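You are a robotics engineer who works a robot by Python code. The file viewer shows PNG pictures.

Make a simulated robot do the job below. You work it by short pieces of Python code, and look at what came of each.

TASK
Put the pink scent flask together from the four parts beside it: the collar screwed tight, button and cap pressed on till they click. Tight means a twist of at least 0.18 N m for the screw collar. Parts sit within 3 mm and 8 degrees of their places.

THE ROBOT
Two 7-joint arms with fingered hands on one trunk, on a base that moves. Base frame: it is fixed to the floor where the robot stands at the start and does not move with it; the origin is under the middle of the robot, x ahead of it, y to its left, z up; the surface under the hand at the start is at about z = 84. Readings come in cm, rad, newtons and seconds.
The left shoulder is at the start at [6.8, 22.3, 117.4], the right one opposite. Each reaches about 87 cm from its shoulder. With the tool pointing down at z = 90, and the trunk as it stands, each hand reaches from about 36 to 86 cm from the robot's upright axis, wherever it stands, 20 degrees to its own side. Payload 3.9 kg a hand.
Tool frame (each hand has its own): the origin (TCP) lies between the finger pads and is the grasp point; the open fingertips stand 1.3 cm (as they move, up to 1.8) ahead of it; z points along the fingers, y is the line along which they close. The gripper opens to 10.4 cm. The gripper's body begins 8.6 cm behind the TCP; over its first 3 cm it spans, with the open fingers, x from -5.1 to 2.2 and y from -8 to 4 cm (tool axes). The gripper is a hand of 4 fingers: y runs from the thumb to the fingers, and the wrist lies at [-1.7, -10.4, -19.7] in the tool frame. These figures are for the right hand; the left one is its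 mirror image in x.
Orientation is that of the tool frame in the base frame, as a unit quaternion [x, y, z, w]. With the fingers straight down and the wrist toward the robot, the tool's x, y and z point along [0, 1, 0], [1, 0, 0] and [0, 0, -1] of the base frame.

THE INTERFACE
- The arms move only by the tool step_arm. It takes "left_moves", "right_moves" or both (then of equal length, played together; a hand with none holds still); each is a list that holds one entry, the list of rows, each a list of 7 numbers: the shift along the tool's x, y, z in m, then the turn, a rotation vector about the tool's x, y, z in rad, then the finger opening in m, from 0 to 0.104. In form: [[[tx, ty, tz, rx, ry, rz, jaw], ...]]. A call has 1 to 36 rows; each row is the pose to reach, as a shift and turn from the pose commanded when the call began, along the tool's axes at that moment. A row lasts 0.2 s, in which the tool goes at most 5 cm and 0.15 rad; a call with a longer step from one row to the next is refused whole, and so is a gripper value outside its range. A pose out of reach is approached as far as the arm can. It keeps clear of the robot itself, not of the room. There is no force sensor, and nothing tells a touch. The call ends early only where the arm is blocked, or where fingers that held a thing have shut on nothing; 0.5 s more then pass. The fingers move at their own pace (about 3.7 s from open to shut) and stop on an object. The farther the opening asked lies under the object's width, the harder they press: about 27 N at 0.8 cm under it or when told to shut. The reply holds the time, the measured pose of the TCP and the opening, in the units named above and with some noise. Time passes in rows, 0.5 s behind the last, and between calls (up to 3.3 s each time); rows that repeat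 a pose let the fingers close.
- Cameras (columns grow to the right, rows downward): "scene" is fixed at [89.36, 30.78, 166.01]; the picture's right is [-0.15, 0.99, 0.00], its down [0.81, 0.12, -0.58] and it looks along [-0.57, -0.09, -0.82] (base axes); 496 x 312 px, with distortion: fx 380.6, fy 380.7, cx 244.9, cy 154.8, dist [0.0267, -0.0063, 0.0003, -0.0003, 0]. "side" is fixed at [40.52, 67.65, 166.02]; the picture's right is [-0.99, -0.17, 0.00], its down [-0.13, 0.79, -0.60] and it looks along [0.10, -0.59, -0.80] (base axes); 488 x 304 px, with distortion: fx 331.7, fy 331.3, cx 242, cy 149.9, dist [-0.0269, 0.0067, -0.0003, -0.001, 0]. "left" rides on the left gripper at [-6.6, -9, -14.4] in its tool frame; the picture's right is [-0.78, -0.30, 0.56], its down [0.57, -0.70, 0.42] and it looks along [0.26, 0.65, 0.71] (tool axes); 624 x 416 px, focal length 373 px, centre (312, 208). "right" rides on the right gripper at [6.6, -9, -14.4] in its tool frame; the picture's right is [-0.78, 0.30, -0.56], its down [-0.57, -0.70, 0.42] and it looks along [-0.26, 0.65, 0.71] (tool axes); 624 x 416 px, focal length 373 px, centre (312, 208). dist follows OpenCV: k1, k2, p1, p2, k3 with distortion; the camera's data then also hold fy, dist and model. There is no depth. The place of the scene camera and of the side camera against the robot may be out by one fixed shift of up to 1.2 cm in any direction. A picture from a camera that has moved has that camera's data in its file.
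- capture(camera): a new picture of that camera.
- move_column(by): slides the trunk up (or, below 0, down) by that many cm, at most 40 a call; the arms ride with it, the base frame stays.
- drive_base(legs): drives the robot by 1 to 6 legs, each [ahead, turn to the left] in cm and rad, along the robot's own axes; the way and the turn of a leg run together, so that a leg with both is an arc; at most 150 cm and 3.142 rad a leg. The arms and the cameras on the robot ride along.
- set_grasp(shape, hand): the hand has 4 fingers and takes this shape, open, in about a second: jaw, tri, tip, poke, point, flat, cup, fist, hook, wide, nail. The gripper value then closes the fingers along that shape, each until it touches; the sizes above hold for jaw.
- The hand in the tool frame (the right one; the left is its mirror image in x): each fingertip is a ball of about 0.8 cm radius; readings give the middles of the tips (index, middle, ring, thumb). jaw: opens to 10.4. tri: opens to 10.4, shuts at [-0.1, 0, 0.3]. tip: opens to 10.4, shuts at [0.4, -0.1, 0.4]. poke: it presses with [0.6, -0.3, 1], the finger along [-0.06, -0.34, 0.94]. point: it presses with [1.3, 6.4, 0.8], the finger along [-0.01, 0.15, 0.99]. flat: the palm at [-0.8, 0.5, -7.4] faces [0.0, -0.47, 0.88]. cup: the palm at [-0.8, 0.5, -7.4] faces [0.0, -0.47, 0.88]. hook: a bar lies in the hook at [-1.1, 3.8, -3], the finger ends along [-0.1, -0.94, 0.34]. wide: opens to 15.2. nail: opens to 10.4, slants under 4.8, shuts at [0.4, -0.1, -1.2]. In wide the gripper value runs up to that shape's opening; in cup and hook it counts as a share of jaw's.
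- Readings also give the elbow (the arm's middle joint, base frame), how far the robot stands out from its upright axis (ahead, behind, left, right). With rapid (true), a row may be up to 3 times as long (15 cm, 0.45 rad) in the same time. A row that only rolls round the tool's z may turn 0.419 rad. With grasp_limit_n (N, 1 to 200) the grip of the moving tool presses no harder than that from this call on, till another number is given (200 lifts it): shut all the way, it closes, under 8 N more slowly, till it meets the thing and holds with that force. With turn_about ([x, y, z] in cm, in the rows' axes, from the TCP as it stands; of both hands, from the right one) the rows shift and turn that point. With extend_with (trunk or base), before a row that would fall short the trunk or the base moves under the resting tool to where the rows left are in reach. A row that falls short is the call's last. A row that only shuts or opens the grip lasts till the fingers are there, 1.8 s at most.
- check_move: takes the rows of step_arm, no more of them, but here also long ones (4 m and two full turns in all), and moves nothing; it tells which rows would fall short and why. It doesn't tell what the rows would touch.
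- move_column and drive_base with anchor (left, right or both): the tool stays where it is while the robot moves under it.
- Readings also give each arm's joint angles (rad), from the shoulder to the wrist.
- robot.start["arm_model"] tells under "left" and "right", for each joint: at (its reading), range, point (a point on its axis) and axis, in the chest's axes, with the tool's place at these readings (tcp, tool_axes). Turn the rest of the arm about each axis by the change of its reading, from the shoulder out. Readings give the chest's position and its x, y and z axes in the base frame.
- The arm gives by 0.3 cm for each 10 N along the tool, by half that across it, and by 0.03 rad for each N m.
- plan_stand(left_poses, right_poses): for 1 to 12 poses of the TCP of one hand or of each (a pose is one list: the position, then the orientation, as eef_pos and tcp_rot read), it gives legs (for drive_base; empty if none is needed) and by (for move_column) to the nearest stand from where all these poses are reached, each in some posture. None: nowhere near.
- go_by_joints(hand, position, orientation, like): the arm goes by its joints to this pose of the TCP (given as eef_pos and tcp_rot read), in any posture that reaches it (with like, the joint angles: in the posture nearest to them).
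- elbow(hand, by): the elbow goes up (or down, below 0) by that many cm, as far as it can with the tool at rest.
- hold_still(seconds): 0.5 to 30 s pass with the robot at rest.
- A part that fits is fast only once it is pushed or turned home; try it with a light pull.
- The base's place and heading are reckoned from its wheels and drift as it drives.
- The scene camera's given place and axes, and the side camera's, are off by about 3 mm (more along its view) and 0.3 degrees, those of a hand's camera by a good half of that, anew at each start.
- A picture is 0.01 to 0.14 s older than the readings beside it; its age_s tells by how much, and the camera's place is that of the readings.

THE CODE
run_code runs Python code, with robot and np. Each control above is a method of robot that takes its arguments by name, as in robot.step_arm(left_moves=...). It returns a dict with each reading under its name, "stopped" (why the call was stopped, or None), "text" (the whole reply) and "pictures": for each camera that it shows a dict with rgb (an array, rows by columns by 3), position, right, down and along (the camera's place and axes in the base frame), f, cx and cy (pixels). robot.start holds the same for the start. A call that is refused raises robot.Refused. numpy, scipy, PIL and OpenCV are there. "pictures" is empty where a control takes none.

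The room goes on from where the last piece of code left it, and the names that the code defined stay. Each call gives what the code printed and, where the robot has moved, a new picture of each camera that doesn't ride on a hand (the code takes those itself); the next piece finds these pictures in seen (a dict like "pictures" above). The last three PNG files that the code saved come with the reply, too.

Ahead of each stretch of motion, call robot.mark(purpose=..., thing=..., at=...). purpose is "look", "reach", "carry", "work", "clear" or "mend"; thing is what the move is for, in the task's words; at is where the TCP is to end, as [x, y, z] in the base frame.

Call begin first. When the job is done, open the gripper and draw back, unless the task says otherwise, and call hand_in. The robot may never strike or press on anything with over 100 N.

Request:
begin()

```text
The code runs in /workdir/runs/start0.
time_s: 0.0
left_eef_pos: [39.51, 46.1, 119.24]
left_tcp_rot: [0.707, 0.707, 0.0, 0.0]
left_finger_gap: 10.36
left_shape: jaw
left_fingertips: [[-1.27, 5.93, 0.29], [1.07, 6.08, 0.44], [3.45, 6.04, -0.02], [-0.07, -6.01, 0.02]]
left_joint angles: [-0.119, 1.288, 0.963, 2.173, 1.527, -1.827, 0.358]
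left_elbow: [6.72, 50.78, 111.43]
right_eef_pos: [62.21, 4.91, 120.71]
right_tcp_rot: [0.707, 0.707, -0.001, 0.001]
right_finger_gap: 10.34
right_shape: jaw
right_fingertips: [[1.25, 5.88, 0.32], [-1.08, 6.02, 0.37], [-3.48, 5.89, 0.0], [0.0, -5.95, 0.12]]
right_joint angles: [1.765, 0.588, -0.949, 1.159, -1.998, 1.625, -2.272]
right_elbow: [36.57, -25.18, 128.44]
trunk travel left (down, up): [-62.6, 31.4]
robot x, y, heading: [-0.14, -0.16, 0.002]
stands out: [69.9, 23.5, 57.4, 32.8]
chest position: [0.08, -0.09, 117.35]
chest axes: [[1.0, 0.0, -0.0002], [0.0, 1.0, -0.0002], [0.0002, 0.0002, 1.0]]
at 0 s; pictures: scene, side
```

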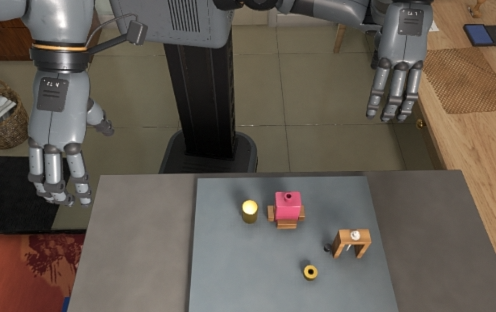

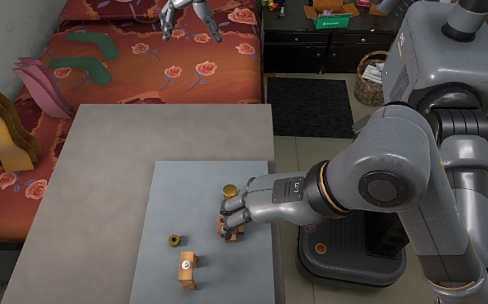

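```python
from PIL import Image
import cv2, json
print(robot.start.keys())
print(robot.start['arm_model'])
P={}
for c in ['scene','side','left','right']:
    r=robot.capture(camera=c)
    P[c]=r['pictures'][c]
    print(c,{k:v for k,v in P[c].items() if k!='rgb'})
def crop(p,box,s,name):
    im=Image.fromarray(p['rgb']).crop(box)
    im=im.resize((im.width*s,im.height*s),Image.BICUBIC); im.save(name)
crop(P['scene'],(220,175,390,295),6,'a.png')
Image.fromarray(P['left']['rgb']).save('l.png')
Image.fromarray(P['right']['rgb']).save('r.png')
```

```text
dict_keys(['stopped', 'text', 'time_s', 'left_eef_pos', 'left_tcp_rot', 'left_finger_gap', 'left_shape', 'left_fingertips', 'left_joint angles', 'left_elbow', 'right_eef_pos', 'right_tcp_rot', 'right_finger_gap', 'right_shape', 'right_fingertips', 'right_joint angles', 'right_elbow', 'trunk travel left (down, up)', 'robot x, y, heading', 'stands out', 'chest position', 'chest axes', 'pictures', 'arm_model'])
{'left': {'at': [-0.11903, 1.28893, 0.96412, 2.17381, 1.52716, -1.82806, 0.35727], 'range': [[-1.15192, 2.96706], [-0.40143, 2.56563], [-2.56563, 2.56563], [0.03491, 2.51327], [-2.86234, 2.86234], [-2.00713, 2.00713], [-3.00197, 3.00197]], 'point': [[6.98, 15.33, 0.01], [6.74, 22.28, 0.03], [6.17, 30.6, -2.35], [6.78, 50.77, -5.76], [13.93, 49.86, 2.95], [28.87, 47.78, 21.59], [32.18, 47.78, 17.2]], 'axis': [[0.0, -0.9553, -0.2957], [0.9929, 0.0351, -0.1133], [0.0653, -0.9594, 0.2743], [0.7593, -0.1306, -0.6375], [-0.5703, 0.3383, -0.7486], [-0.28, -0.9368, -0.21], [-0.6017, 0.0008, 0.7987]], 'slides': [False, False, False, False, False, False, False], 'tcp': [39.31, 46.09, 1.93], 'tool_axes': [[0.0007, 1.0, -0.0004], [1.0, -0.0007, -0.0001], [-0.0001, -0.0004, -1.0]]}, 'right': {'at': [1.76523, 0.58818, -0.95016, 1.1582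, -1.99823, 1.6256, -2.27312], 'range': [[-1.15192, 2.96706], [-0.40143, 2.56563], [-2.56563, 2.56563], [0.03491, 2.51327], [-2.86234, 2.86234], [-2.00713, 2.00713], [-3.00197, 3.00197]], 'point': [[6.98, -15.37, 0.01], [9.0, -21.6, 2.35], [17.16, -23.48, 4.61], [36.54, -25.11, 10.96], [44.22, -18.5, 15.96], [51.64, 3.14, 23.15], [54.95, 3.15, 18.76]], 'axis': [[0.0, -0.9554, 0.2954], [0.1933, -0.2898, -0.9374], [0.9406, -0.2169, 0.2611], [-0.3195, -0.3064, 0.8967], [0.482, 0.7621, 0.4322], [-0.6099, 0.646, -0.459], [0.6017, 0.0006, -0.7988]], 'slides': [False, False, False, False, False, False, False], 'tcp': [62.08, 4.84, 3.5], 'tool_axes': [[-0.0004, 1.0, 0.0005], [1.0, 0.0004, -0.0002], [-0.0002, 0.0005, -1.0]]}}
scene {'position': array([ 89.36,  30.78, 166.01]), 'right': array([-0.148,  0.989,  0.   ]), 'down': array([ 0.8066,  0.1207, -0.5786]), 'along': array([-0.5723, -0.0856, -0.8156]), 'f': 380.6, 'cx': 244.9, 'cy': 154.8, 'fy': 380.7, 'dist': array([ 0.0267, -0.0063,  0.0003, -0.0003,  0.    ]), 'model': 'radial', 'age_s': 0.043}
side {'position': array([ 40.52,  67.65, 166.02]), 'right': array([-0.9862, -0.1656,  0.    ]), 'down': array([-0.1329,  0.7913, -0.5968]), 'along': array([ 0.0988, -0.5886, -0.8024]), 'f': 331.7, 'cx': 242.0, 'cy': 149.9, 'fy': 331.3, 'dist': array([-0.0269,  0.0067, -0.0003, -0.001 ,  0.    ]), 'model': 'radial', 'age_s': 0.043}
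left {'position': array([ 30.51,  39.65, 133.66]), 'right': array([-0.2961, -0.7773, -0.5551]), 'down': array([-0.7023,  0.5711, -0.425 ]), 'along': array([ 0.6474,  0.2639, -0.715 ]), 'f': 373.2, 'cx': 312.0, 'cy': 208.0, 'age_s': 0.039}
right {'position': array([ 53.16,  11.48, 135.28]), 'right': array([ 0.2958, -0.7756,  0.5577]), 'down': array([-0.7018, -0.5725, -0.4239]), 'along': array([ 0.648 , -0.2661, -0.7136]), 'f': 373.2, 'cx': 312.0, 'cy': 208.0, 'age_s': 0.048}
at 0 s; pictures: a.png, l.png, r.png
```

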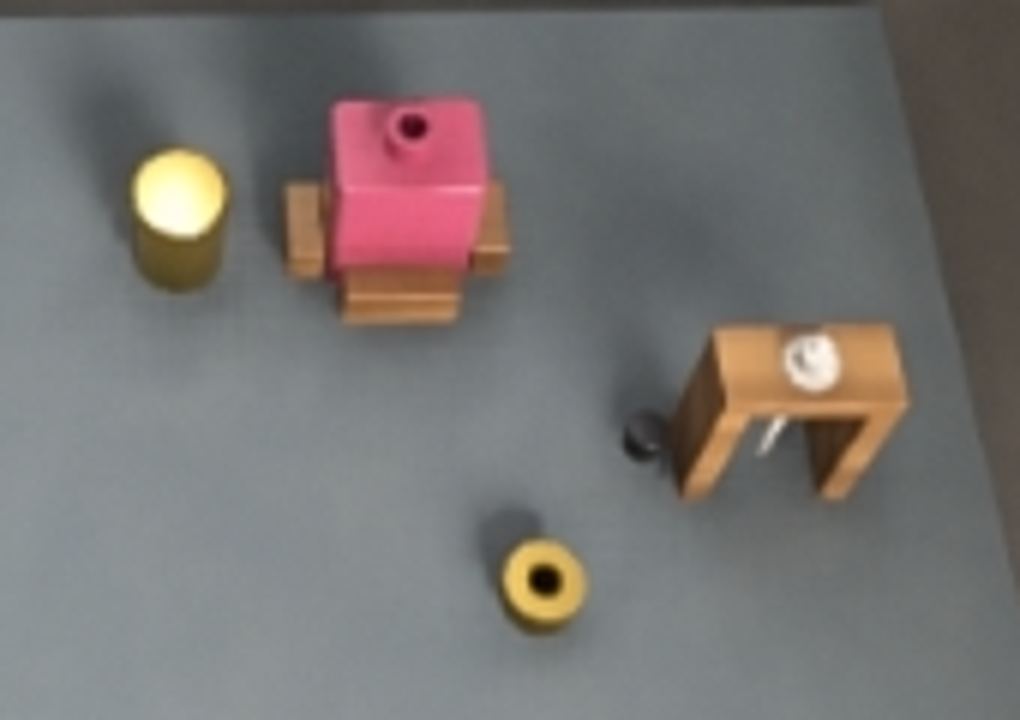

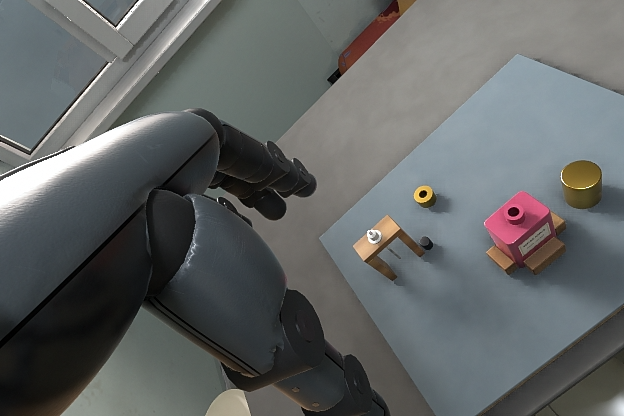

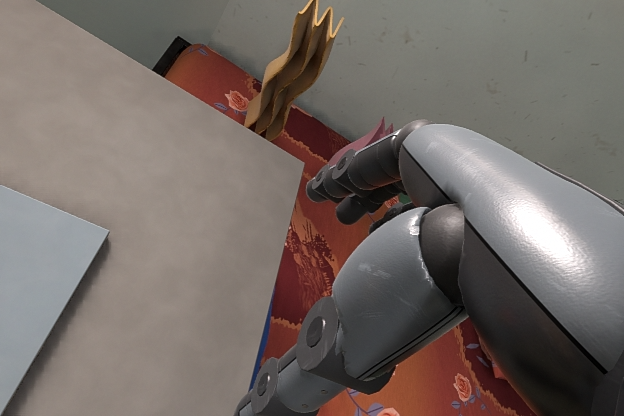

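```python
crop(P['left'],(340,170,460,290),8,'a.png')
crop(P['left'],(470,150,620,290),7,'b.png')
crop(P['side'],(155,175,265,295),8,'c.png')
```

```text
at 0 s; pictures: a.png, b.png, c.png
```

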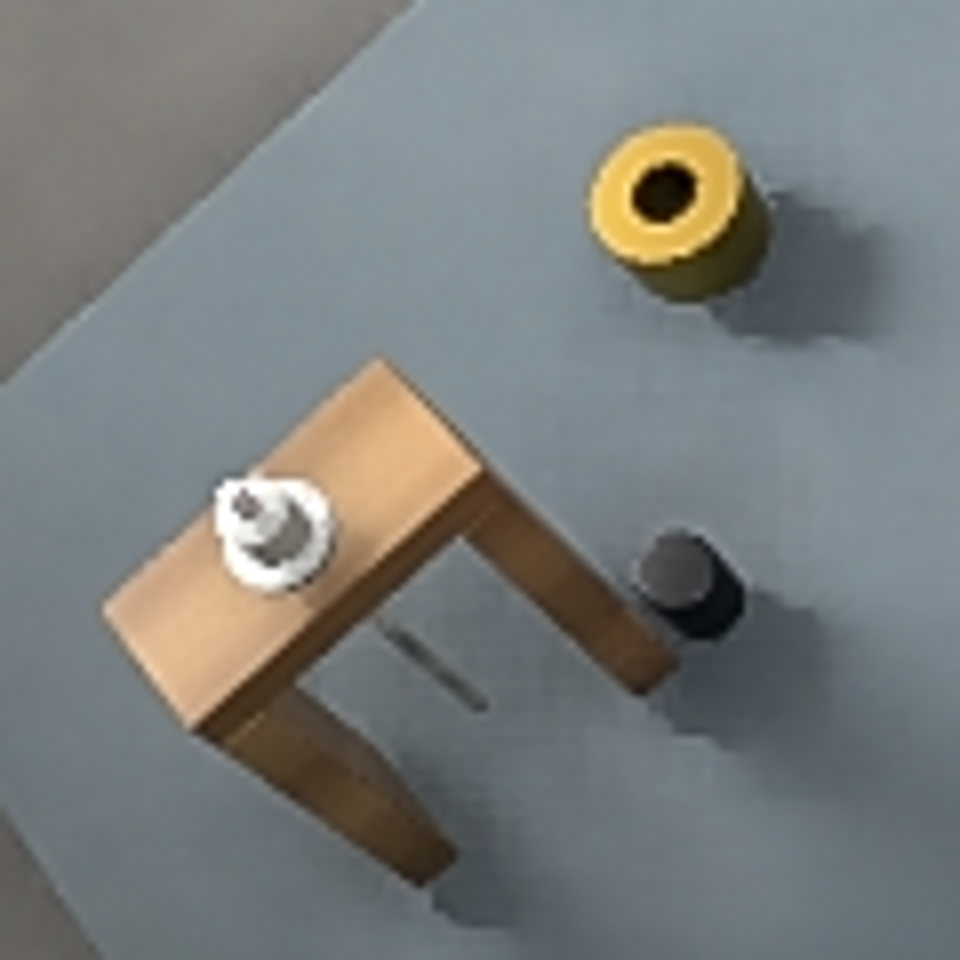

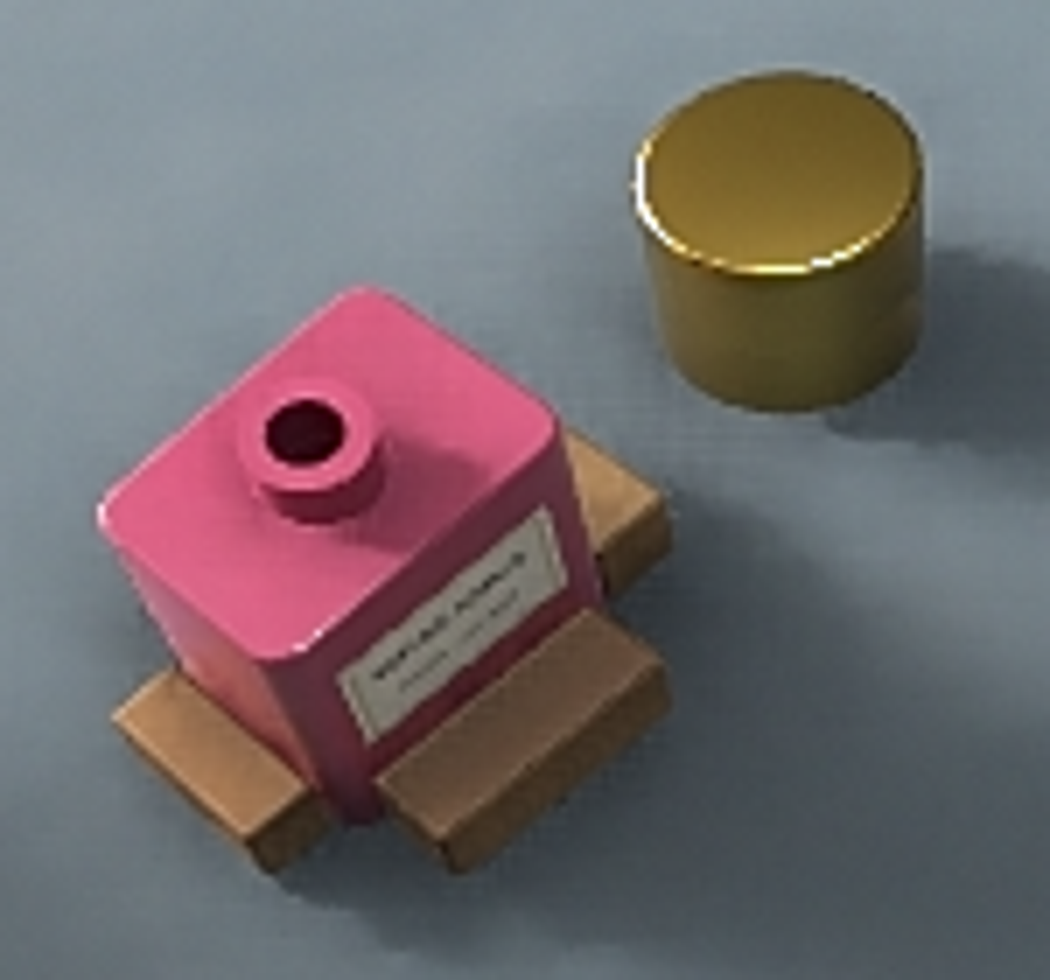

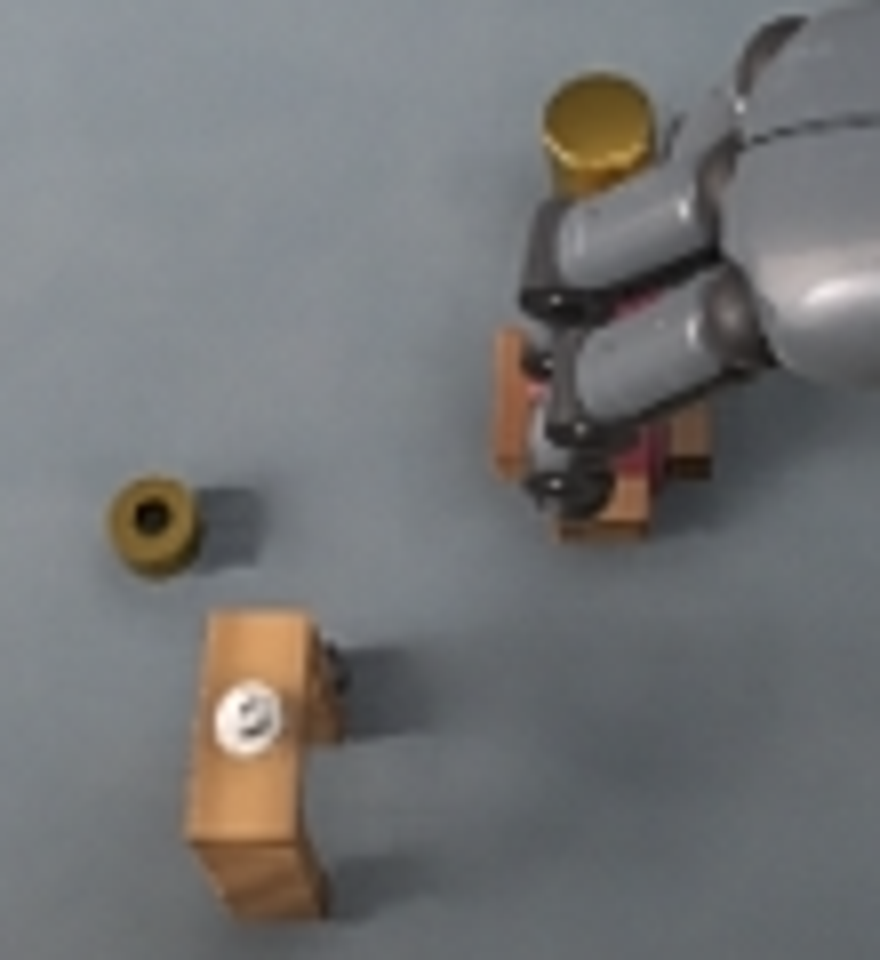

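```python
from scipy.spatial.transform import Rotation as Rot
from scipy.optimize import least_squares
np.set_printoptions(precision=3,suppress=True)
def axes(p):
    M=np.array([p['right'],p['down'],p['along']],float)
    U,_,V=np.linalg.svd(M); return U@V
def proj(p,X):
    X=np.atleast_2d(X).astype(float)
    c=(X-p['position'])@axes(p).T
    x=c[:,0]/c[:,2]; y=c[:,1]/c[:,2]
    if 'dist' in p:
        k1,k2,p1,p2,k3=p['dist']; r2=x*x+y*y; g=1+k1*r2+k2*r2**2+k3*r2**3
        x,y=x*g+2*p1*x*y+p2*(r2+2*x*x), y*g+p1*(r2+2*y*y)+2*p2*x*y
    return np.c_[p['f']*x+p['cx'],p.get('fy',p['f'])*y+p['cy']]
def ray(p,uv):
    K=np.array([[p['f'],0,p['cx']],[0,p.get('fy',p['f']),p['cy']],[0,0,1.]])
    n=cv2.undistortPoints(np.array([[uv]],float),K,np.array(p.get('dist',np.zeros(5)),float))[0,0]
    d=np.array([n[0],n[1],1])@axes(p); return np.array(p['position'],float),d/np.linalg.norm(d)
def onz(p,uv,z):
    o,d=ray(p,uv); return o+d*(z-o[2])/d[2]
def tri(obs):
    A=np.zeros((3,3));b=np.zeros(3)
    for p,uv in obs:
        o,d=ray(p,uv);M=np.eye(3)-np.outer(d,d);A+=M;b+=M@o
    X=np.linalg.solve(A,b)
    return X,[np.round(proj(p,X)[0]-uv,1) for p,uv in obs]
la=lambda x,y:np.array([340+x/8,170+y/8]); lb=lambda x,y:np.array([470+x/7,150+y/7])
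sc=lambda x,y:np.array([220+x/6,175+y/6]); sd=lambda x,y:np.array([155+x/8,175+y/8])
P0=dict(P)
pts={'collar':dict(left=la(664,192),scene=sc(545,580),side=sd(153,515)),
'cap':dict(left=lb(781,171),scene=sc(180,192),side=sd(599,122)),
'neck':dict(left=lb(304,432),scene=sc(413,126)),
'button':dict(left=la(674,568),scene=sc(645,432)),
'flange':dict(left=la(277,534),scene=sc(812,362),side=sd(249,718)),
's1':dict(left=la(380,355),scene=sc(730,405),side=sd(209,610)),
's2':dict(left=la(486,466),scene=sc(718,327),side=sd(310,610)),
's3':dict(left=la(193,730),scene=sc(892,325),side=sd(297,838)),
's4':dict(left=la(102,608),scene=sc(908,404),side=sd(187,838)),
'tube':dict(left=la(484,708),scene=sc(760,453)),
'foot':dict(left=la(420,889),side=sd(325,917)),
}
for k,v in pts.items():
    print(k,*tri([(P[c],uv) for c,uv in v.items()]))
```

```text
collar [61.768 40.252 87.926] [array([-0.9, -1.2]), array([-0.7,  0. ]), array([0.7, 0.8])]
cap [50.462 25.933 90.864] [array([-2.9, -0.6]), array([-0.7,  0.1]), array([0.9, 0.2])]
neck [48.75  34.052 95.018] [array([-0.9,  0.4]), array([-0.4, -0.1])]
button [55.58  43.752 87.209] [array([-0.2,  0.1]), array([-0.1, -0. ])]
flange [55.708 47.775 95.066] [array([-0.7, -1.6]), array([-0.5,  0. ]), array([0.7, 0.9])]
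s1 [57.556 45.081 94.88 ] [array([-1.2, -1.6]), array([-0.8,  0.1]), array([0.9, 1. ])]
s2 [54.837 44.625 94.882] [array([-1.6, -1.6]), array([-1.1, -0. ]), array([0.9, 1. ])]
s3 [53.79  50.48  94.735] [array([-0.8, -1.2]), array([-0.7, -0.1]), array([0.5, 0.8])]
s4 [56.571 50.934 94.729] [array([-0.7, -1.3]), array([-0.5,  0.1]), array([0.7, 0.7])]
tube [55.549 47.879 86.727] [array([-0.5,  0.3]), array([-0.4, -0. ])]
foot [54.024 50.358 85.799] [array([ 0. , -2.1]), array([0.8, 1. ])]
at 0 s; pictures: none, as the robot has not moved
```

```python
def cap(c,n=6):
    rs=[robot.capture(camera=c) for _ in range(n)]
    ps=[r['pictures'][c] for r in rs]
    p=dict(ps[0]); p['rgb']=np.clip(np.mean([q['rgb'].astype(float) for q in ps],0)+.5,0,255).astype(np.uint8)
    for k in ['position','right','down','along']: p[k]=np.mean([q[k] for q in ps],0)
    p['sd']=np.std([q['position'] for q in ps],0)
    p['keys']=list(rs[0].keys())
    for k in ['left_eef_pos','left_tcp_rot','left_fingertips','right_eef_pos','right_tcp_rot','right_fingertips']:
        if k in rs[0]: p[k]=np.mean([r[k] for r in rs],0)
    return p
A0={c:cap(c,10) for c in ['left','scene','side']}
print(A0['left']['sd'],A0['left']['keys'],A0['left']['position'])
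def crop(p,box,s,name,marks=None,lines=None,gamma=1):
    a=p['rgb']
    if gamma!=1: a=(255*(a/255.)**gamma).astype(np.uint8)
    im=Image.fromarray(a).crop(box)
    im=np.array(im.resize((im.width*s,im.height*s),Image.LANCZOS))
    f=lambda q:(np.array(q)-box[:2])*s
    if marks is not None:
        for m in marks: cv2.drawMarker(im,tuple(int(v) for v in f(m)),(0,255,0),cv2.MARKER_CROSS,12,1)
    if lines is not None:
        for l in lines: cv2.polylines(im,[np.round(f(l)*16).astype(np.int32)],False,(0,255,0),1,cv2.LINE_AA,4)
    if name: Image.fromarray(im).save(name)
    return im
crop(A0['left'],(360,222,390,252),30,'a.png')
p=A0['left']
for n,uv in dict(legout=la(680,662),legin=la(643,697),foot=la(420,889),foot2=la(457,857),btn=la(707,602)).items(): print(n,onz(p,uv,85.8))
for h in [0,.5,1,1.5,2]: print(h,(proj(p,onz(p,la(277,534),95.05)+[0,0,h])[0]-[360,222])*30)
```

```text
[0. 0. 0.] ['stopped', 'text', 'taken', 'pictures'] [ 30.51  39.65 133.66]
legout [54.772 44.624 85.8  ]
legin [54.588 45.473 85.8  ]
foot [53.757 50.504 85.8  ]
foot2 [53.899 49.657 85.8  ]
btn [55.452 43.691 85.8  ]
0 [438.75 442.5 ]
0.5 [385.287 397.041]
1 [330.977 350.863]
1.5 [275.802 303.948]
2 [219.74 256.28]
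at 0 s; pictures: a.png
```

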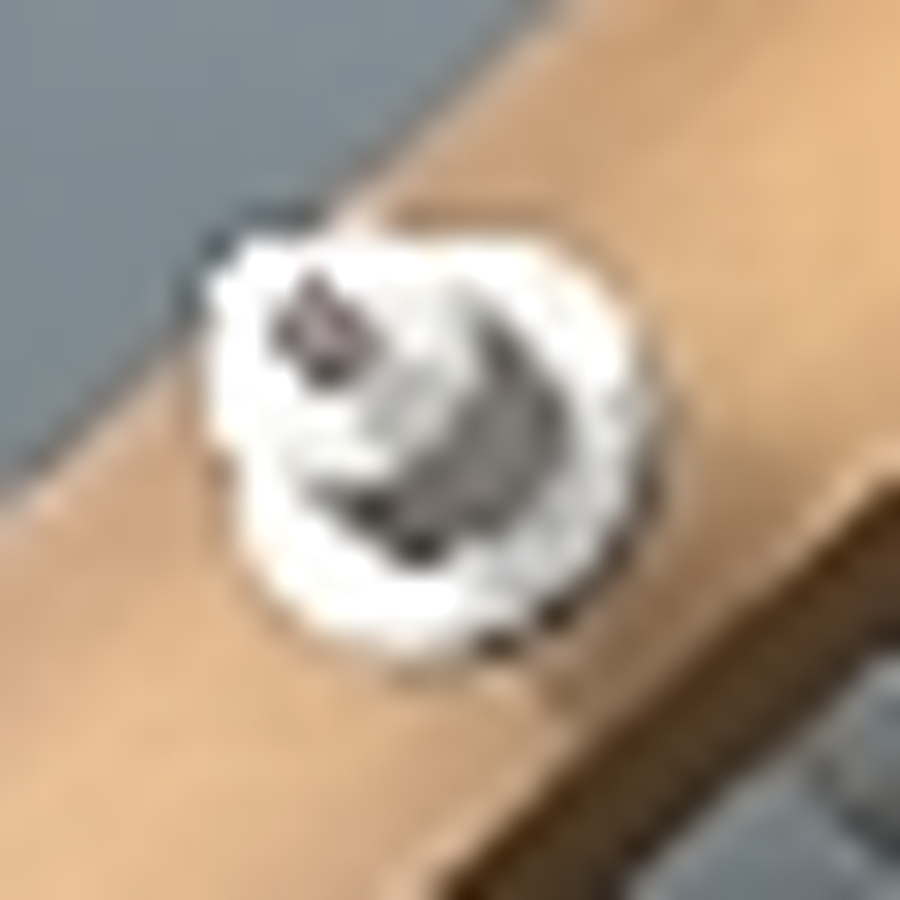

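```python
R0=np.array([[0,1,0],[1,0,0],[0,0,-1.]]).T
def Ry(yaw,tilt=0,pitch=0):
    # yaw about base z (deg), then tilt about tool y, pitch about tool x
    return Rot.from_euler('z',yaw,degrees=True).as_matrix()@R0@Rot.from_euler('y',tilt,degrees=True).as_matrix()@Rot.from_euler('x',pitch,degrees=True).as_matrix()
AM=robot.start['arm_model']
def fk(h,q,allp=False):
    m=AM[h];R=np.eye(3);t=np.zeros(3);ps=[]
    for i in range(7):
        pt=np.array(m['point'][i]);ax=np.array(m['axis'][i]);ax=ax/np.linalg.norm(ax)
        ps.append(R@pt+t)
        Ri=Rot.from_rotvec(ax*(q[i]-m['at'][i])).as_matrix()
        t=R@(pt-Ri@pt)+t;R=R@Ri
    out=R@np.array(m['tcp'])+t,R@np.array(m['tool_axes']).T
    return out+(np.array(ps),) if allp else out
chest=np.array([0.08,-0.09,117.35])
def ik(h,p,R,q0,ch=chest,w=0.02):
    rg=np.array(AM[h]['range'])
    def f(q):
        a,b=fk(h,q); return np.r_[(a+ch-p),30*Rot.from_matrix(b@R.T).as_rotvec(),w*(q-q0)]
    s=least_squares(f,np.clip(q0,rg[:,0]+.06,rg[:,1]-.06),bounds=(rg[:,0]+.05,rg[:,1]-.05))
    return s.x,np.linalg.norm(s.fun[:6])
q0=np.array(robot.start['left_joint angles'])
for name,pp in dict(neck=[48.75,34.05,96],button=[55.5,43.7,87.2]).items():
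    for sgn in (1,-1):
        q=q0.copy()
        for y in range(0,211,30):
            q,e=ik('left',np.array(pp),Ry(sgn*y),q,w=.3)
            print(name,sgn*y,q,round(e,2),fk('left',q,True)[2][3]+chest)
cmd={'left':[np.array([39.45,46.1,119.25]),R0.copy()]}
def row(h,p,R,j):
    p0,Rc=cmd[h]; return list(Rc.T@(np.array(p)-p0)/100)+list(Rot.from_matrix(Rc.T@R).as_rotvec())+[j/100]
rows=[row('left',[55.5,43.7,100],Ry(0),5)]+[row('left',[55.5,43.7,100],Ry(y),5) for y in (-45,-90,-135,-170)]+[row('left',[55.5,43.7,87.2],Ry(-170),5)]
print(robot.check_move(left_moves=[rows])['text'])
```

```text
neck 0 [-0.107  1.069  0.099  2.351  0.82  -1.369  0.608] 0.01 [  7.585  47.749 103.542]
neck 30 [ 0.042  1.015 -0.11   2.364  0.501 -1.686  1.146] 0.0 [ 11.038  46.549 101.976]
neck 60 [ 0.312  1.181 -0.41   2.311  0.607 -1.957  1.802] 0.01 [ 16.225  47.943 107.075]
neck 90 [ 0.998  1.436 -1.098  2.226  1.161 -1.957  2.547] 0.02 [ 21.77   47.91  119.222]
neck 120 [ 1.379  1.374 -1.452  1.999  1.562 -1.957  2.952] 1.37 [ 25.227  45.463 123.398]
neck 150 [ 2.125  0.925 -2.516  1.573  2.386 -1.56   2.952] 3.89 [ 30.89   32.879 135.276]
neck 180 [ 1.881  0.835 -2.516  1.051  2.701 -1.79   2.952] 10.02 [ 34.295  32.396 129.15 ]
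neck 210 [ 1.662  0.831 -2.516  0.659  2.812 -1.957  2.952] 18.35 [ 35.036  34.097 123.344]
neck 0 [-0.107  1.069  0.099  2.351  0.82  -1.369  0.608] 0.01 [  7.585  47.749 103.542]
neck -30 [-0.071  1.036  0.216  2.229  1.228 -1.341 -0.04 ] 0.0 [  8.325  47.441 103.028]
neck -60 [ 0.094  1.017  0.203  2.029  1.556 -1.532 -0.605] 0.0 [ 12.179  46.989 103.022]
neck -90 [ 0.31   0.997  0.091  1.817  1.732 -1.809 -1.056] 0.0 [ 17.215  46.027 103.858]
neck -120 [ 0.544  1.113 -0.21   1.649  1.915 -1.957 -1.493] 0.01 [ 21.142  46.463 108.57 ]
neck -150 [ 0.965  1.288 -0.839  1.582  2.098 -1.957 -2.005] 0.01 [ 24.477  46.346 116.89 ]
neck -180 [ 1.342  1.301 -1.35   1.641  2.077 -1.957 -2.48 ] 0.01 [ 26.794  44.506 122.296]
neck -210 [ 1.47   1.305 -1.526  1.807  1.883 -1.957 -2.88 ] 0.0 [ 27.04   43.941 124.271]
button 0 [ 0.027  0.892  0.038  1.881  0.78  -1.188  0.242] 0.01 [10.735 44.755 99.391]
button 30 [ 0.08   0.758 -0.04   1.904  0.341 -1.399  0.786] 0.0 [12.278 41.891 96.597]
button 60 [ 0.214  0.638 -0.122  1.801  0.06  -1.693  1.216] 0.0 [16.214 38.75  95.17 ]
button 90 [ 0.388  0.461 -0.093  1.576 -0.174 -1.957  1.531] 0.01 [21.395 33.809 94.59 ]
button 120 [ 0.696  0.04   0.447  1.197 -0.858 -1.957  1.633] 0.01 [28.561 22.028 96.9  ]
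button 150 [ 1.057 -0.006  1.052  0.842 -1.274 -1.957  2.056] 0.01 [ 34.269  19.655 104.439]
button 180 [ 1.339  0.207  1.79   0.484 -1.694 -1.957  2.639] 0.03 [ 37.197  24.086 111.969]
button 210 [ 1.429  0.237  2.004  0.663 -1.664 -1.957  2.952] 3.01 [ 37.656  24.085 114.214]
button 0 [ 0.027  0.892  0.038  1.881  0.78  -1.188  0.242] 0.01 [10.735 44.755 99.391]
button -30 [ 0.119  0.913  0.106  1.719  1.202 -1.269 -0.435] 0.01 [ 13.032  45.119 100.45 ]
button -60 [ 0.321  0.917  0.069  1.454  1.45  -1.532 -1.017] 0.01 [ 17.939  44.617 102.093]
button -90 [ 0.577  0.899 -0.07   1.147  1.513 -1.825 -1.527] 0.01 [ 23.769  42.963 104.772]
button -120 [ 0.867  0.945 -0.519  0.868  1.664 -1.957 -2.043] 0.01 [ 28.588  41.473 109.892]
button -150 [ 1.157  0.951 -1.189  0.752  1.902 -1.957 -2.566] 0.02 [ 31.978  39.109 114.558]
button -180 [ 1.209  0.984 -1.361  0.951  1.781 -1.957 -2.938] 0.0 [ 31.891  39.457 115.71 ]
button -210 [ 1.183  1.18  -1.406  1.531  1.572 -1.879 -2.952] 5.78 [ 28.305  43.494 117.57 ]
every row is in reach
left fingertips at the last pose, as now bent (base frame): [[49.4, 43.8, 86.9], [49.7, 41.6, 86.8], [50.1, 39.2, 87.2], [61.3, 44.7, 87.1]]
at 0 s; pictures: scene, side
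```

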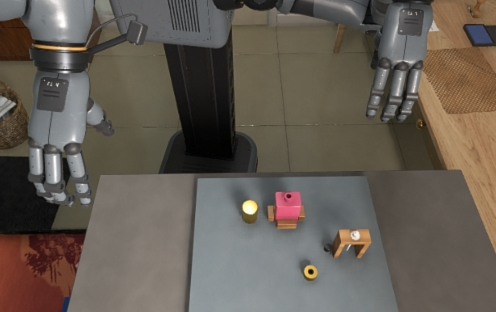

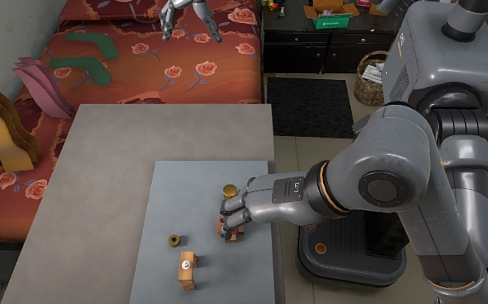

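```python
from scipy.interpolate import PchipInterpolator
from scipy.spatial.transform import Slerp
jaw={'left':10.4}
LOG=[]
def show(r):
    print({k:r[k] for k in ['stopped','time_s','left_eef_pos','left_tcp_rot','left_finger_gap','left_fingertips','left_joint angles','left_elbow','chest position','robot x, y, heading'] if k in r})
    R=Rot.from_quat(r['left_tcp_rot']).as_matrix()
    print(' err pos',np.array(r['left_eef_pos'])-cmd['left'][0],'err rot deg',np.degrees(Rot.from_matrix(R@cmd['left'][1].T).as_rotvec()))
def plan(wps,v=3.5,w=0.12,j=None,jfrac=(0,1),nmin=2,h='left'):
    ps=np.array([cmd[h][0]]+[np.array(a[0],float) for a in wps]); Rs=Rot.from_matrix([cmd[h][1]]+[a[1] for a in wps])
    vs=[a[2] if len(a)>2 else v for a in wps]
    d=[max(np.linalg.norm(ps[i+1]-ps[i])/vs[i],(Rs[i+1]*Rs[i].inv()).magnitude()/w,1e-3) for i in range(len(wps))]
    t=np.r_[0,np.cumsum(d)]; f=PchipInterpolator(t,ps); sl=Slerp(t,Rs)
    n=max(nmin,int(np.ceil(t[-1]))+1)
    while True:
        sp=np.minimum(1,np.minimum(np.arange(n)+1,n-np.arange(n))/2.); s=np.clip(np.cumsum(sp)/sp.sum()*t[-1],0,t[-1])
        pp=f(np.r_[0,s]);RR=sl(np.r_[0,s])
        if np.linalg.norm(np.diff(pp,axis=0),axis=1).max()<4.9 and (RR[1:]*RR[:-1].inv()).magnitude().max()<max(.147,w*1.05): break
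        n+=1
    j1=jaw[h] if j is None else j
    js=jaw[h]+(j1-jaw[h])*np.clip(((np.arange(n)+1)/n-jfrac[0])/(jfrac[1]-jfrac[0]),0,1)
    return [(pp[i+1],RR[i+1].as_matrix(),js[i]) for i in range(n)]
def run(seq,h='left',**kw):
    for k in range(0,len(seq),36):
        part=seq[k:k+36]
        r=robot.step_arm(**{h+'_moves':[[[float(x) for x in row(h,*s)] for s in part]]},**kw)
        cmd[h]=[np.array(part[-1][0]),part[-1][1]]; jaw[h]=part[-1][2]
        LOG.append((r,cmd[h]))
        if r['stopped']: print(r['text']); break
    show(r); return r
def go(wps,v=3.5,w=0.12,j=None,jfrac=(0,1),nmin=2,**kw): return run(plan(wps,v,w,j,jfrac,nmin),**kw)
def grip(j,n=1,**kw): return run([(cmd['left'][0],cmd['left'][1],j)]*n,**kw)
robot.mark(purpose='reach',thing='pump',at=[55.8,48.2,96.3])
r=robot.set_grasp(shape='tip',hand='left'); print(r['text'])
r=go([([55.7,48.2,104],Ry(0))],j=4.0)
print(r['text'])
A1={c:cap(c) for c in ['left','scene','side']}; A1['r']=r
crop(A1['left'],(0,0,624,416),2,'a.png')
```

```text
time_s: 0.9
left_eef_pos: [39.51, 46.1, 119.25]
left_tcp_rot: [0.707, 0.707, 0.0, 0.0]
left_finger_gap: 9.83
left_shape: tip
left_fingertips: [[-1.19, 5.76, 0.32], [1.12, -0.27, -4.13], [3.03, -0.79, -4.79], [-0.07, -6.01, 0.02]]
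left_joint angles: [-0.119, 1.29, 0.965, 2.175, 1.527, -1.827, 0.358]
left_elbow: [6.72, 50.78, 111.43]
right_eef_pos: [62.2, 4.91, 120.71]
right_tcp_rot: [0.707, 0.707, -0.001, 0.001]
right_finger_gap: 10.34
right_shape: jaw
right_fingertips: [[1.25, 5.88, 0.32], [-1.08, 6.02, 0.37], [-3.48, 5.89, 0.0], [0.0, -5.95, 0.12]]
right_joint angles: [1.765, 0.588, -0.949, 1.159, -1.998, 1.625, -2.272]
right_elbow: [36.57, -25.18, 128.44]
trunk travel left (down, up): [-62.6, 31.4]
robot x, y, heading: [-0.14, -0.16, 0.002]
stands out: [69.8, 23.5, 57.4, 32.8]
chest position: [0.07, -0.09, 117.35]
chest axes: [[1.0, 0.0, -0.0001], [0.0, 1.0, -0.0002], [0.0001, 0.0002, 1.0]]
{'stopped': None, 'time_s': 3.0, 'left_eef_pos': [55.58, 48.19, 104.13], 'left_tcp_rot': [0.707, 0.707, -0.001, -0.001], 'left_finger_gap': 4.56, 'left_fingertips': [[-0.89, 2.83, 0.46], [1.06, -0.32, -4.6], [2.98, -0.7, -5.36], [0.05, -3.12, 0.35]], 'left_joint angles': [0.072, 1.497, 0.122, 1.857, 1.358, -1.162, 0.325], 'left_elbow': [10.76, 50.96, 115.74], 'chest position': [0.09, -0.1, 117.35], 'robot x, y, heading': [-0.14, -0.16, 0.002]}
 err pos [-0.12 -0.01  0.13] err rot deg [0.    0.162 0.   ]
time_s: 3.0
left_eef_pos: [55.58, 48.19, 104.13]
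left_tcp_rot: [0.707, 0.707, -0.001, -0.001]
left_finger_gap: 4.56
left_shape: tip
left_fingertips: [[-0.89, 2.83, 0.46], [1.06, -0.32, -4.6], [2.98, -0.7, -5.36], [0.05, -3.12, 0.35]]
left_joint angles: [0.072, 1.497, 0.122, 1.857, 1.358, -1.162, 0.325]
left_elbow: [10.76, 50.96, 115.74]
right_eef_pos: [62.25, 4.92, 120.69]
right_tcp_rot: [0.707, 0.707, -0.001, 0.001]
right_finger_gap: 10.34
right_shape: jaw
right_fingertips: [[1.25, 5.88, 0.32], [-1.08, 6.02, 0.37], [-3.48, 5.89, 0.0], [0.0, -5.95, 0.12]]
right_joint angles: [1.766, 0.588, -0.951, 1.157, -1.998, 1.625, -2.274]
right_elbow: [36.57, -25.18, 128.44]
left joints allow a turn about the tool's z of: [1.745, -3.142]
trunk travel left (down, up): [-62.6, 31.4]
robot x, y, heading: [-0.14, -0.16, 0.002]
stands out: [69.9, 23.5, 57.4, 32.8]
chest position: [0.09, -0.1, 117.35]
chest axes: [[1.0, 0.0, -0.0003], [0.0, 1.0, -0.0001], [0.0003, 0.0001, 1.0]]
at 3 s; pictures: scene, side, a.png
```

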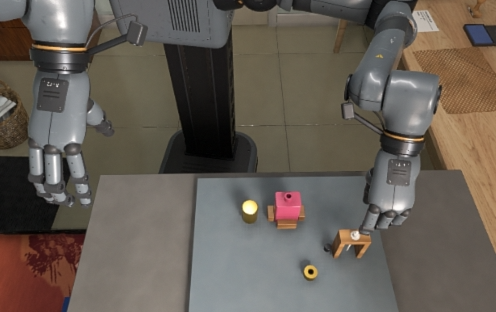

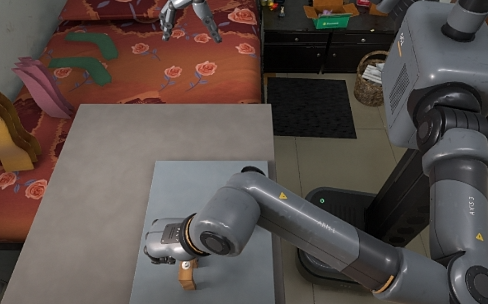

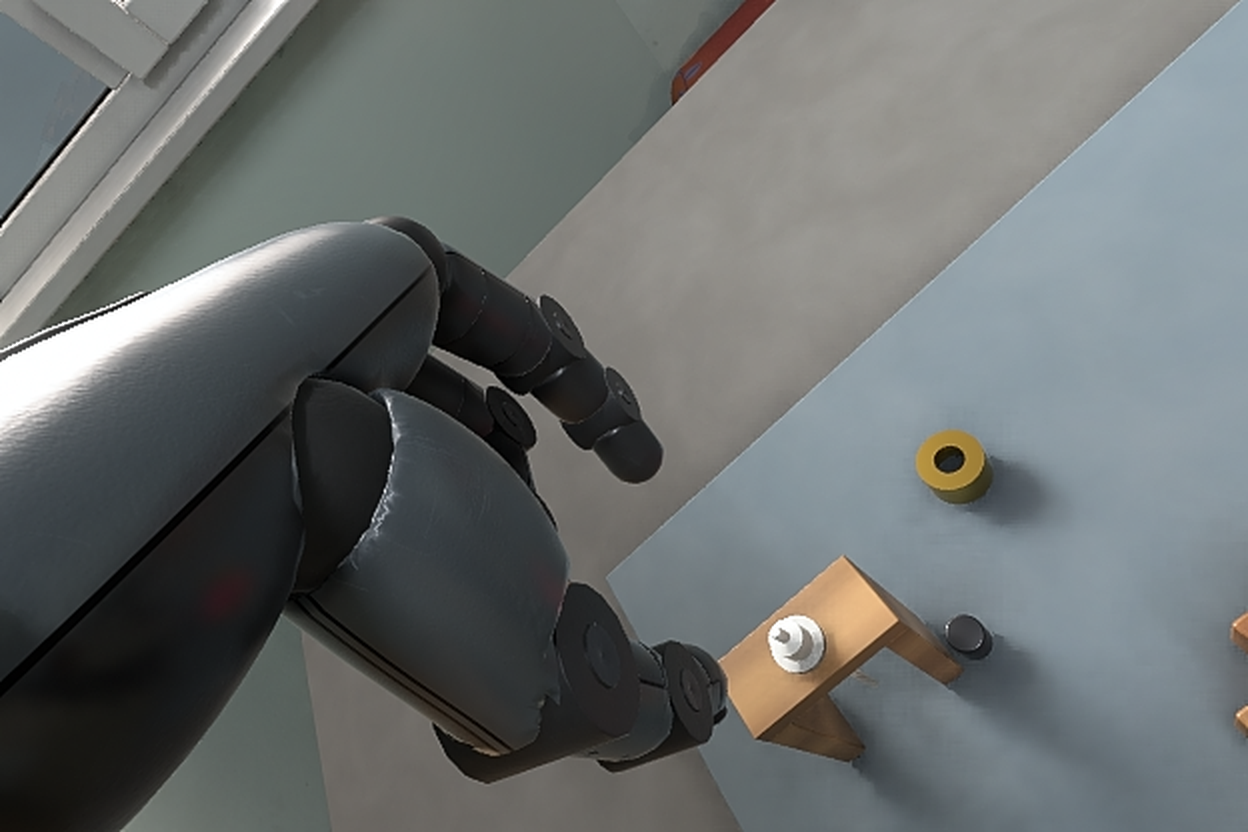

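```python
p=A1['left']; print(p['position'],axes(p))
def tool(p):
    # tool pose from hand camera data
    Mt=axes(P0['left'])@R0
    R=axes(p).T@Mt
    return p['position']-R@np.array([-6.6,-9,-14.4]),R
t,R=tool(p); print(t)
tips=np.array(r['left_fingertips'])@R.T+t
crop(p,(350,270,450,390),10,'a.png')
crop(p,(440,205,510,345),8,'b.png')
crop(p,(280,190,400,390),6,'c.png',marks=proj(p,tips))
```

```text
[ 46.6   41.59 118.43] [[-0.298 -0.776 -0.556]
 [-0.702  0.573 -0.424]
 [ 0.647  0.264 -0.715]]
[ 55.596  48.204 104.034]
at 3 s; pictures: a.png, b.png, c.png
```

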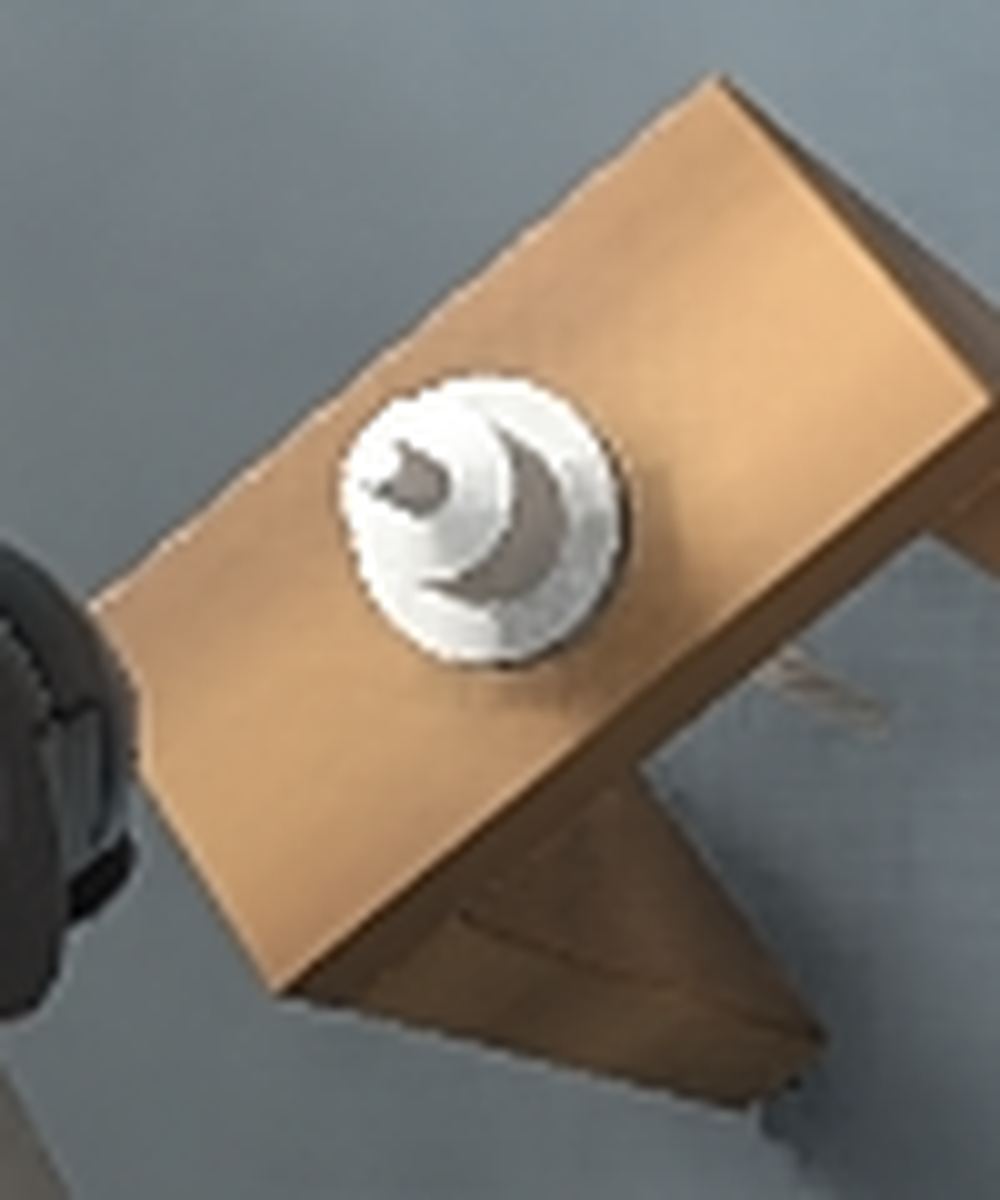

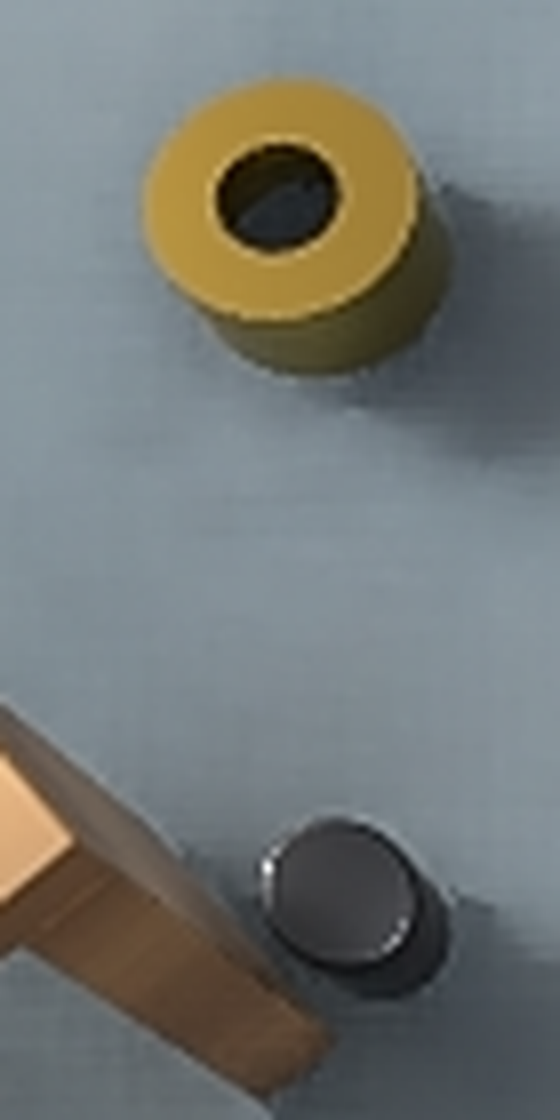

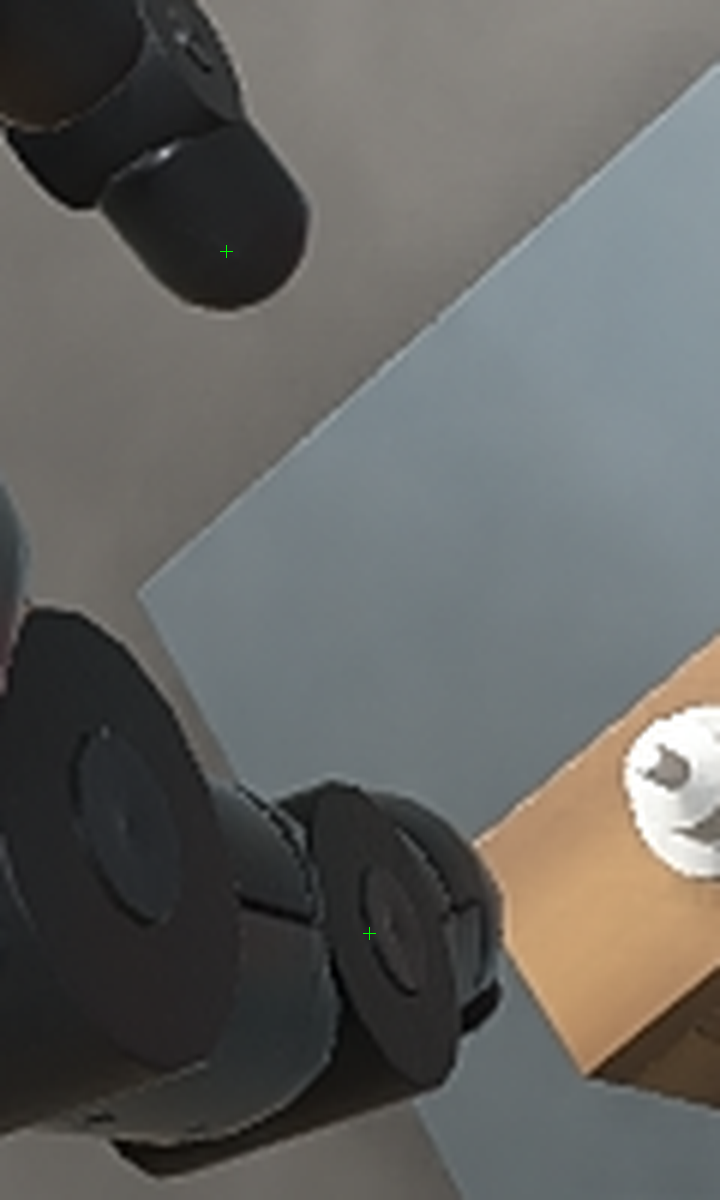

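```python
a1=lambda x,y:np.array([350+x/10,270+y/10]); b1=lambda x,y:np.array([440+x/8,205+y/8])
new=dict(collar=b1(278,198),button=b1(337,890),flange=a1(482,519),s1=a1(716,73),s2=a1(992,401),s3=a1(274,994),tube=a1(880,716),foot=a1(748,1112))
pts['legout']=dict(left=la(680,662)); new['legout']=b1(336,1040)
pts['foot2']=dict(left=la(457,857)); new['foot2']=a1(830,1045)
for k in new:
    pts[k]['L1']=new[k]
    print(k,*tri([(P0['left'],pts[k]['left']),(A1['left'],new[k])]))
P['L1']=A1['left']
def circ(c,r,n=48):
    a=np.linspace(0,2*np.pi,n); return np.array(c)+np.c_[r*np.cos(a),r*np.sin(a),0*a]
F,_=tri([(P0['left'],pts['flange']['left']),(A1['left'],new['flange'])])
p=A1['left']
crop(p,(378,302,418,342),24,'a.png',lines=[proj(p,circ(F+[0,0,h],r_)) for h,r_ in [(0,.92),(0,.55),(.75,.55),(.75,.2),(1.45,.2)]])
```

```text
collar [61.237 40.294 88.292] [array([-0.2,  0.3]), array([ 0.4, -0.5])]
button [55.228 43.704 87.853] [array([-0.2,  0.2]), array([ 0.4, -0.3])]
flange [55.184 47.713 95.495] [array([-0.,  0.]), array([ 0.1, -0. ])]
s1 [56.996 45.029 95.254] [array([-0.1,  0.1]), array([ 0.3, -0.1])]
s2 [54.373 44.584 95.139] [array([-0.4,  0.2]), array([ 0.9, -0.4])]
s3 [53.446 50.412 94.998] [array([-0.2,  0. ]), array([ 0.4, -0. ])]
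tube [55.413 47.766 86.964] [array([-0.1,  0. ]), array([ 0.2, -0.1])]
foot [53.468 50.366 86.392] [array([ 0., -0.]), array([-0.,  0.])]
legout [54.437 44.593 86.463] [array([-0.2,  0.1]), array([ 0.4, -0.2])]
foot2 [53.627 49.534 86.351] [array([ 0.1, -0. ]), array([-0.1,  0. ])]
at 3 s; pictures: a.png
```

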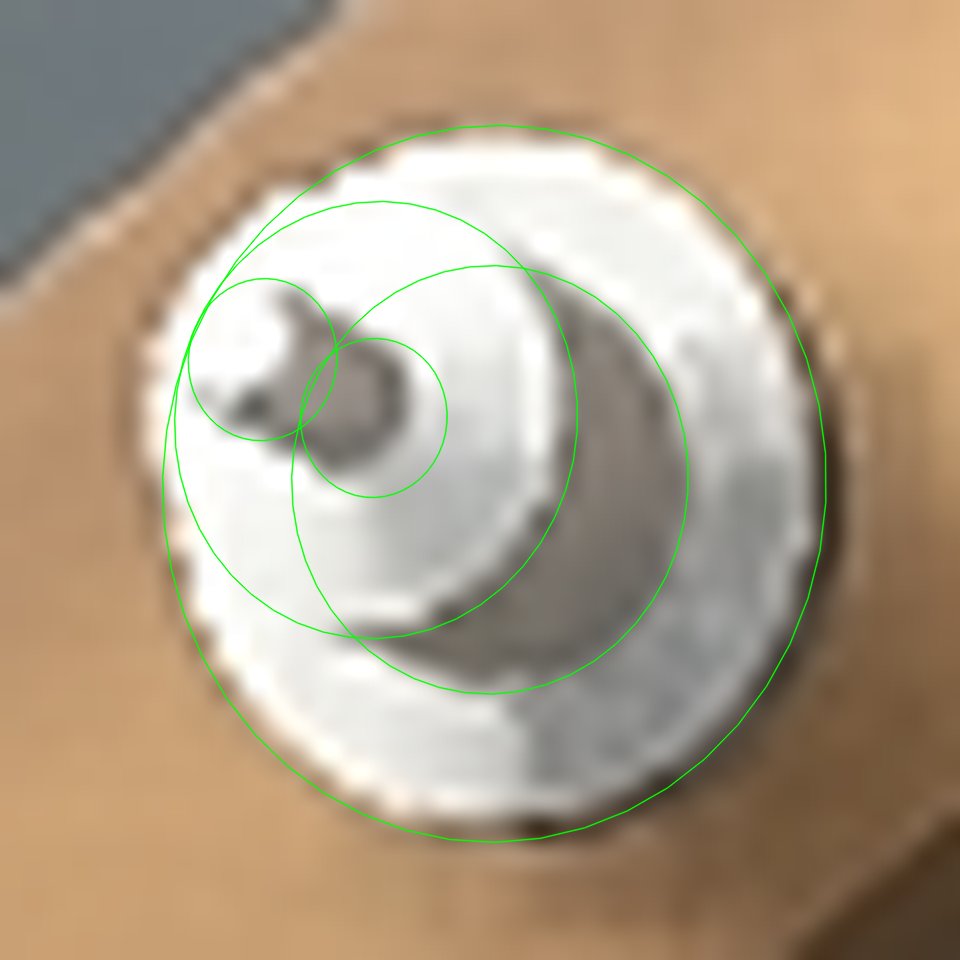

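```python
def mosaic(items,name,half=10,s=15,cols=4,gamma=1):
    ims=[]
    for p,(u,v) in items:
        u=int(round(u));v=int(round(v))
        ims.append(crop(p,(u-half,v-half,u+half,v+half),s,None,gamma=gamma))
    while len(ims)%cols: ims.append(ims[0]*0)
    Image.fromarray(np.vstack([np.hstack(ims[i:i+cols]) for i in range(0,len(ims),cols)])).save(name)
items=[(A0['left'],(319,237)),(A0['left'],(518,54)),(A1['left'],(304,289)),(P0['right'],(108,230)),
(A0['scene'],(197,178)),(A0['scene'],(365,176)),(A0['side'],(155,161)),(A0['side'],(268,161)),
(A0['side'],(80,104)),(A0['side'],(271,104)),(A0['scene'],(100,175)),(P0['right'],(305,163))]
mosaic(items,'a.png')
crop(A1['scene'],(325,185,425,265),10,'b.png',marks=proj(A1['scene'],tips))
```

```text
at 3 s; pictures: a.png, b.png
```

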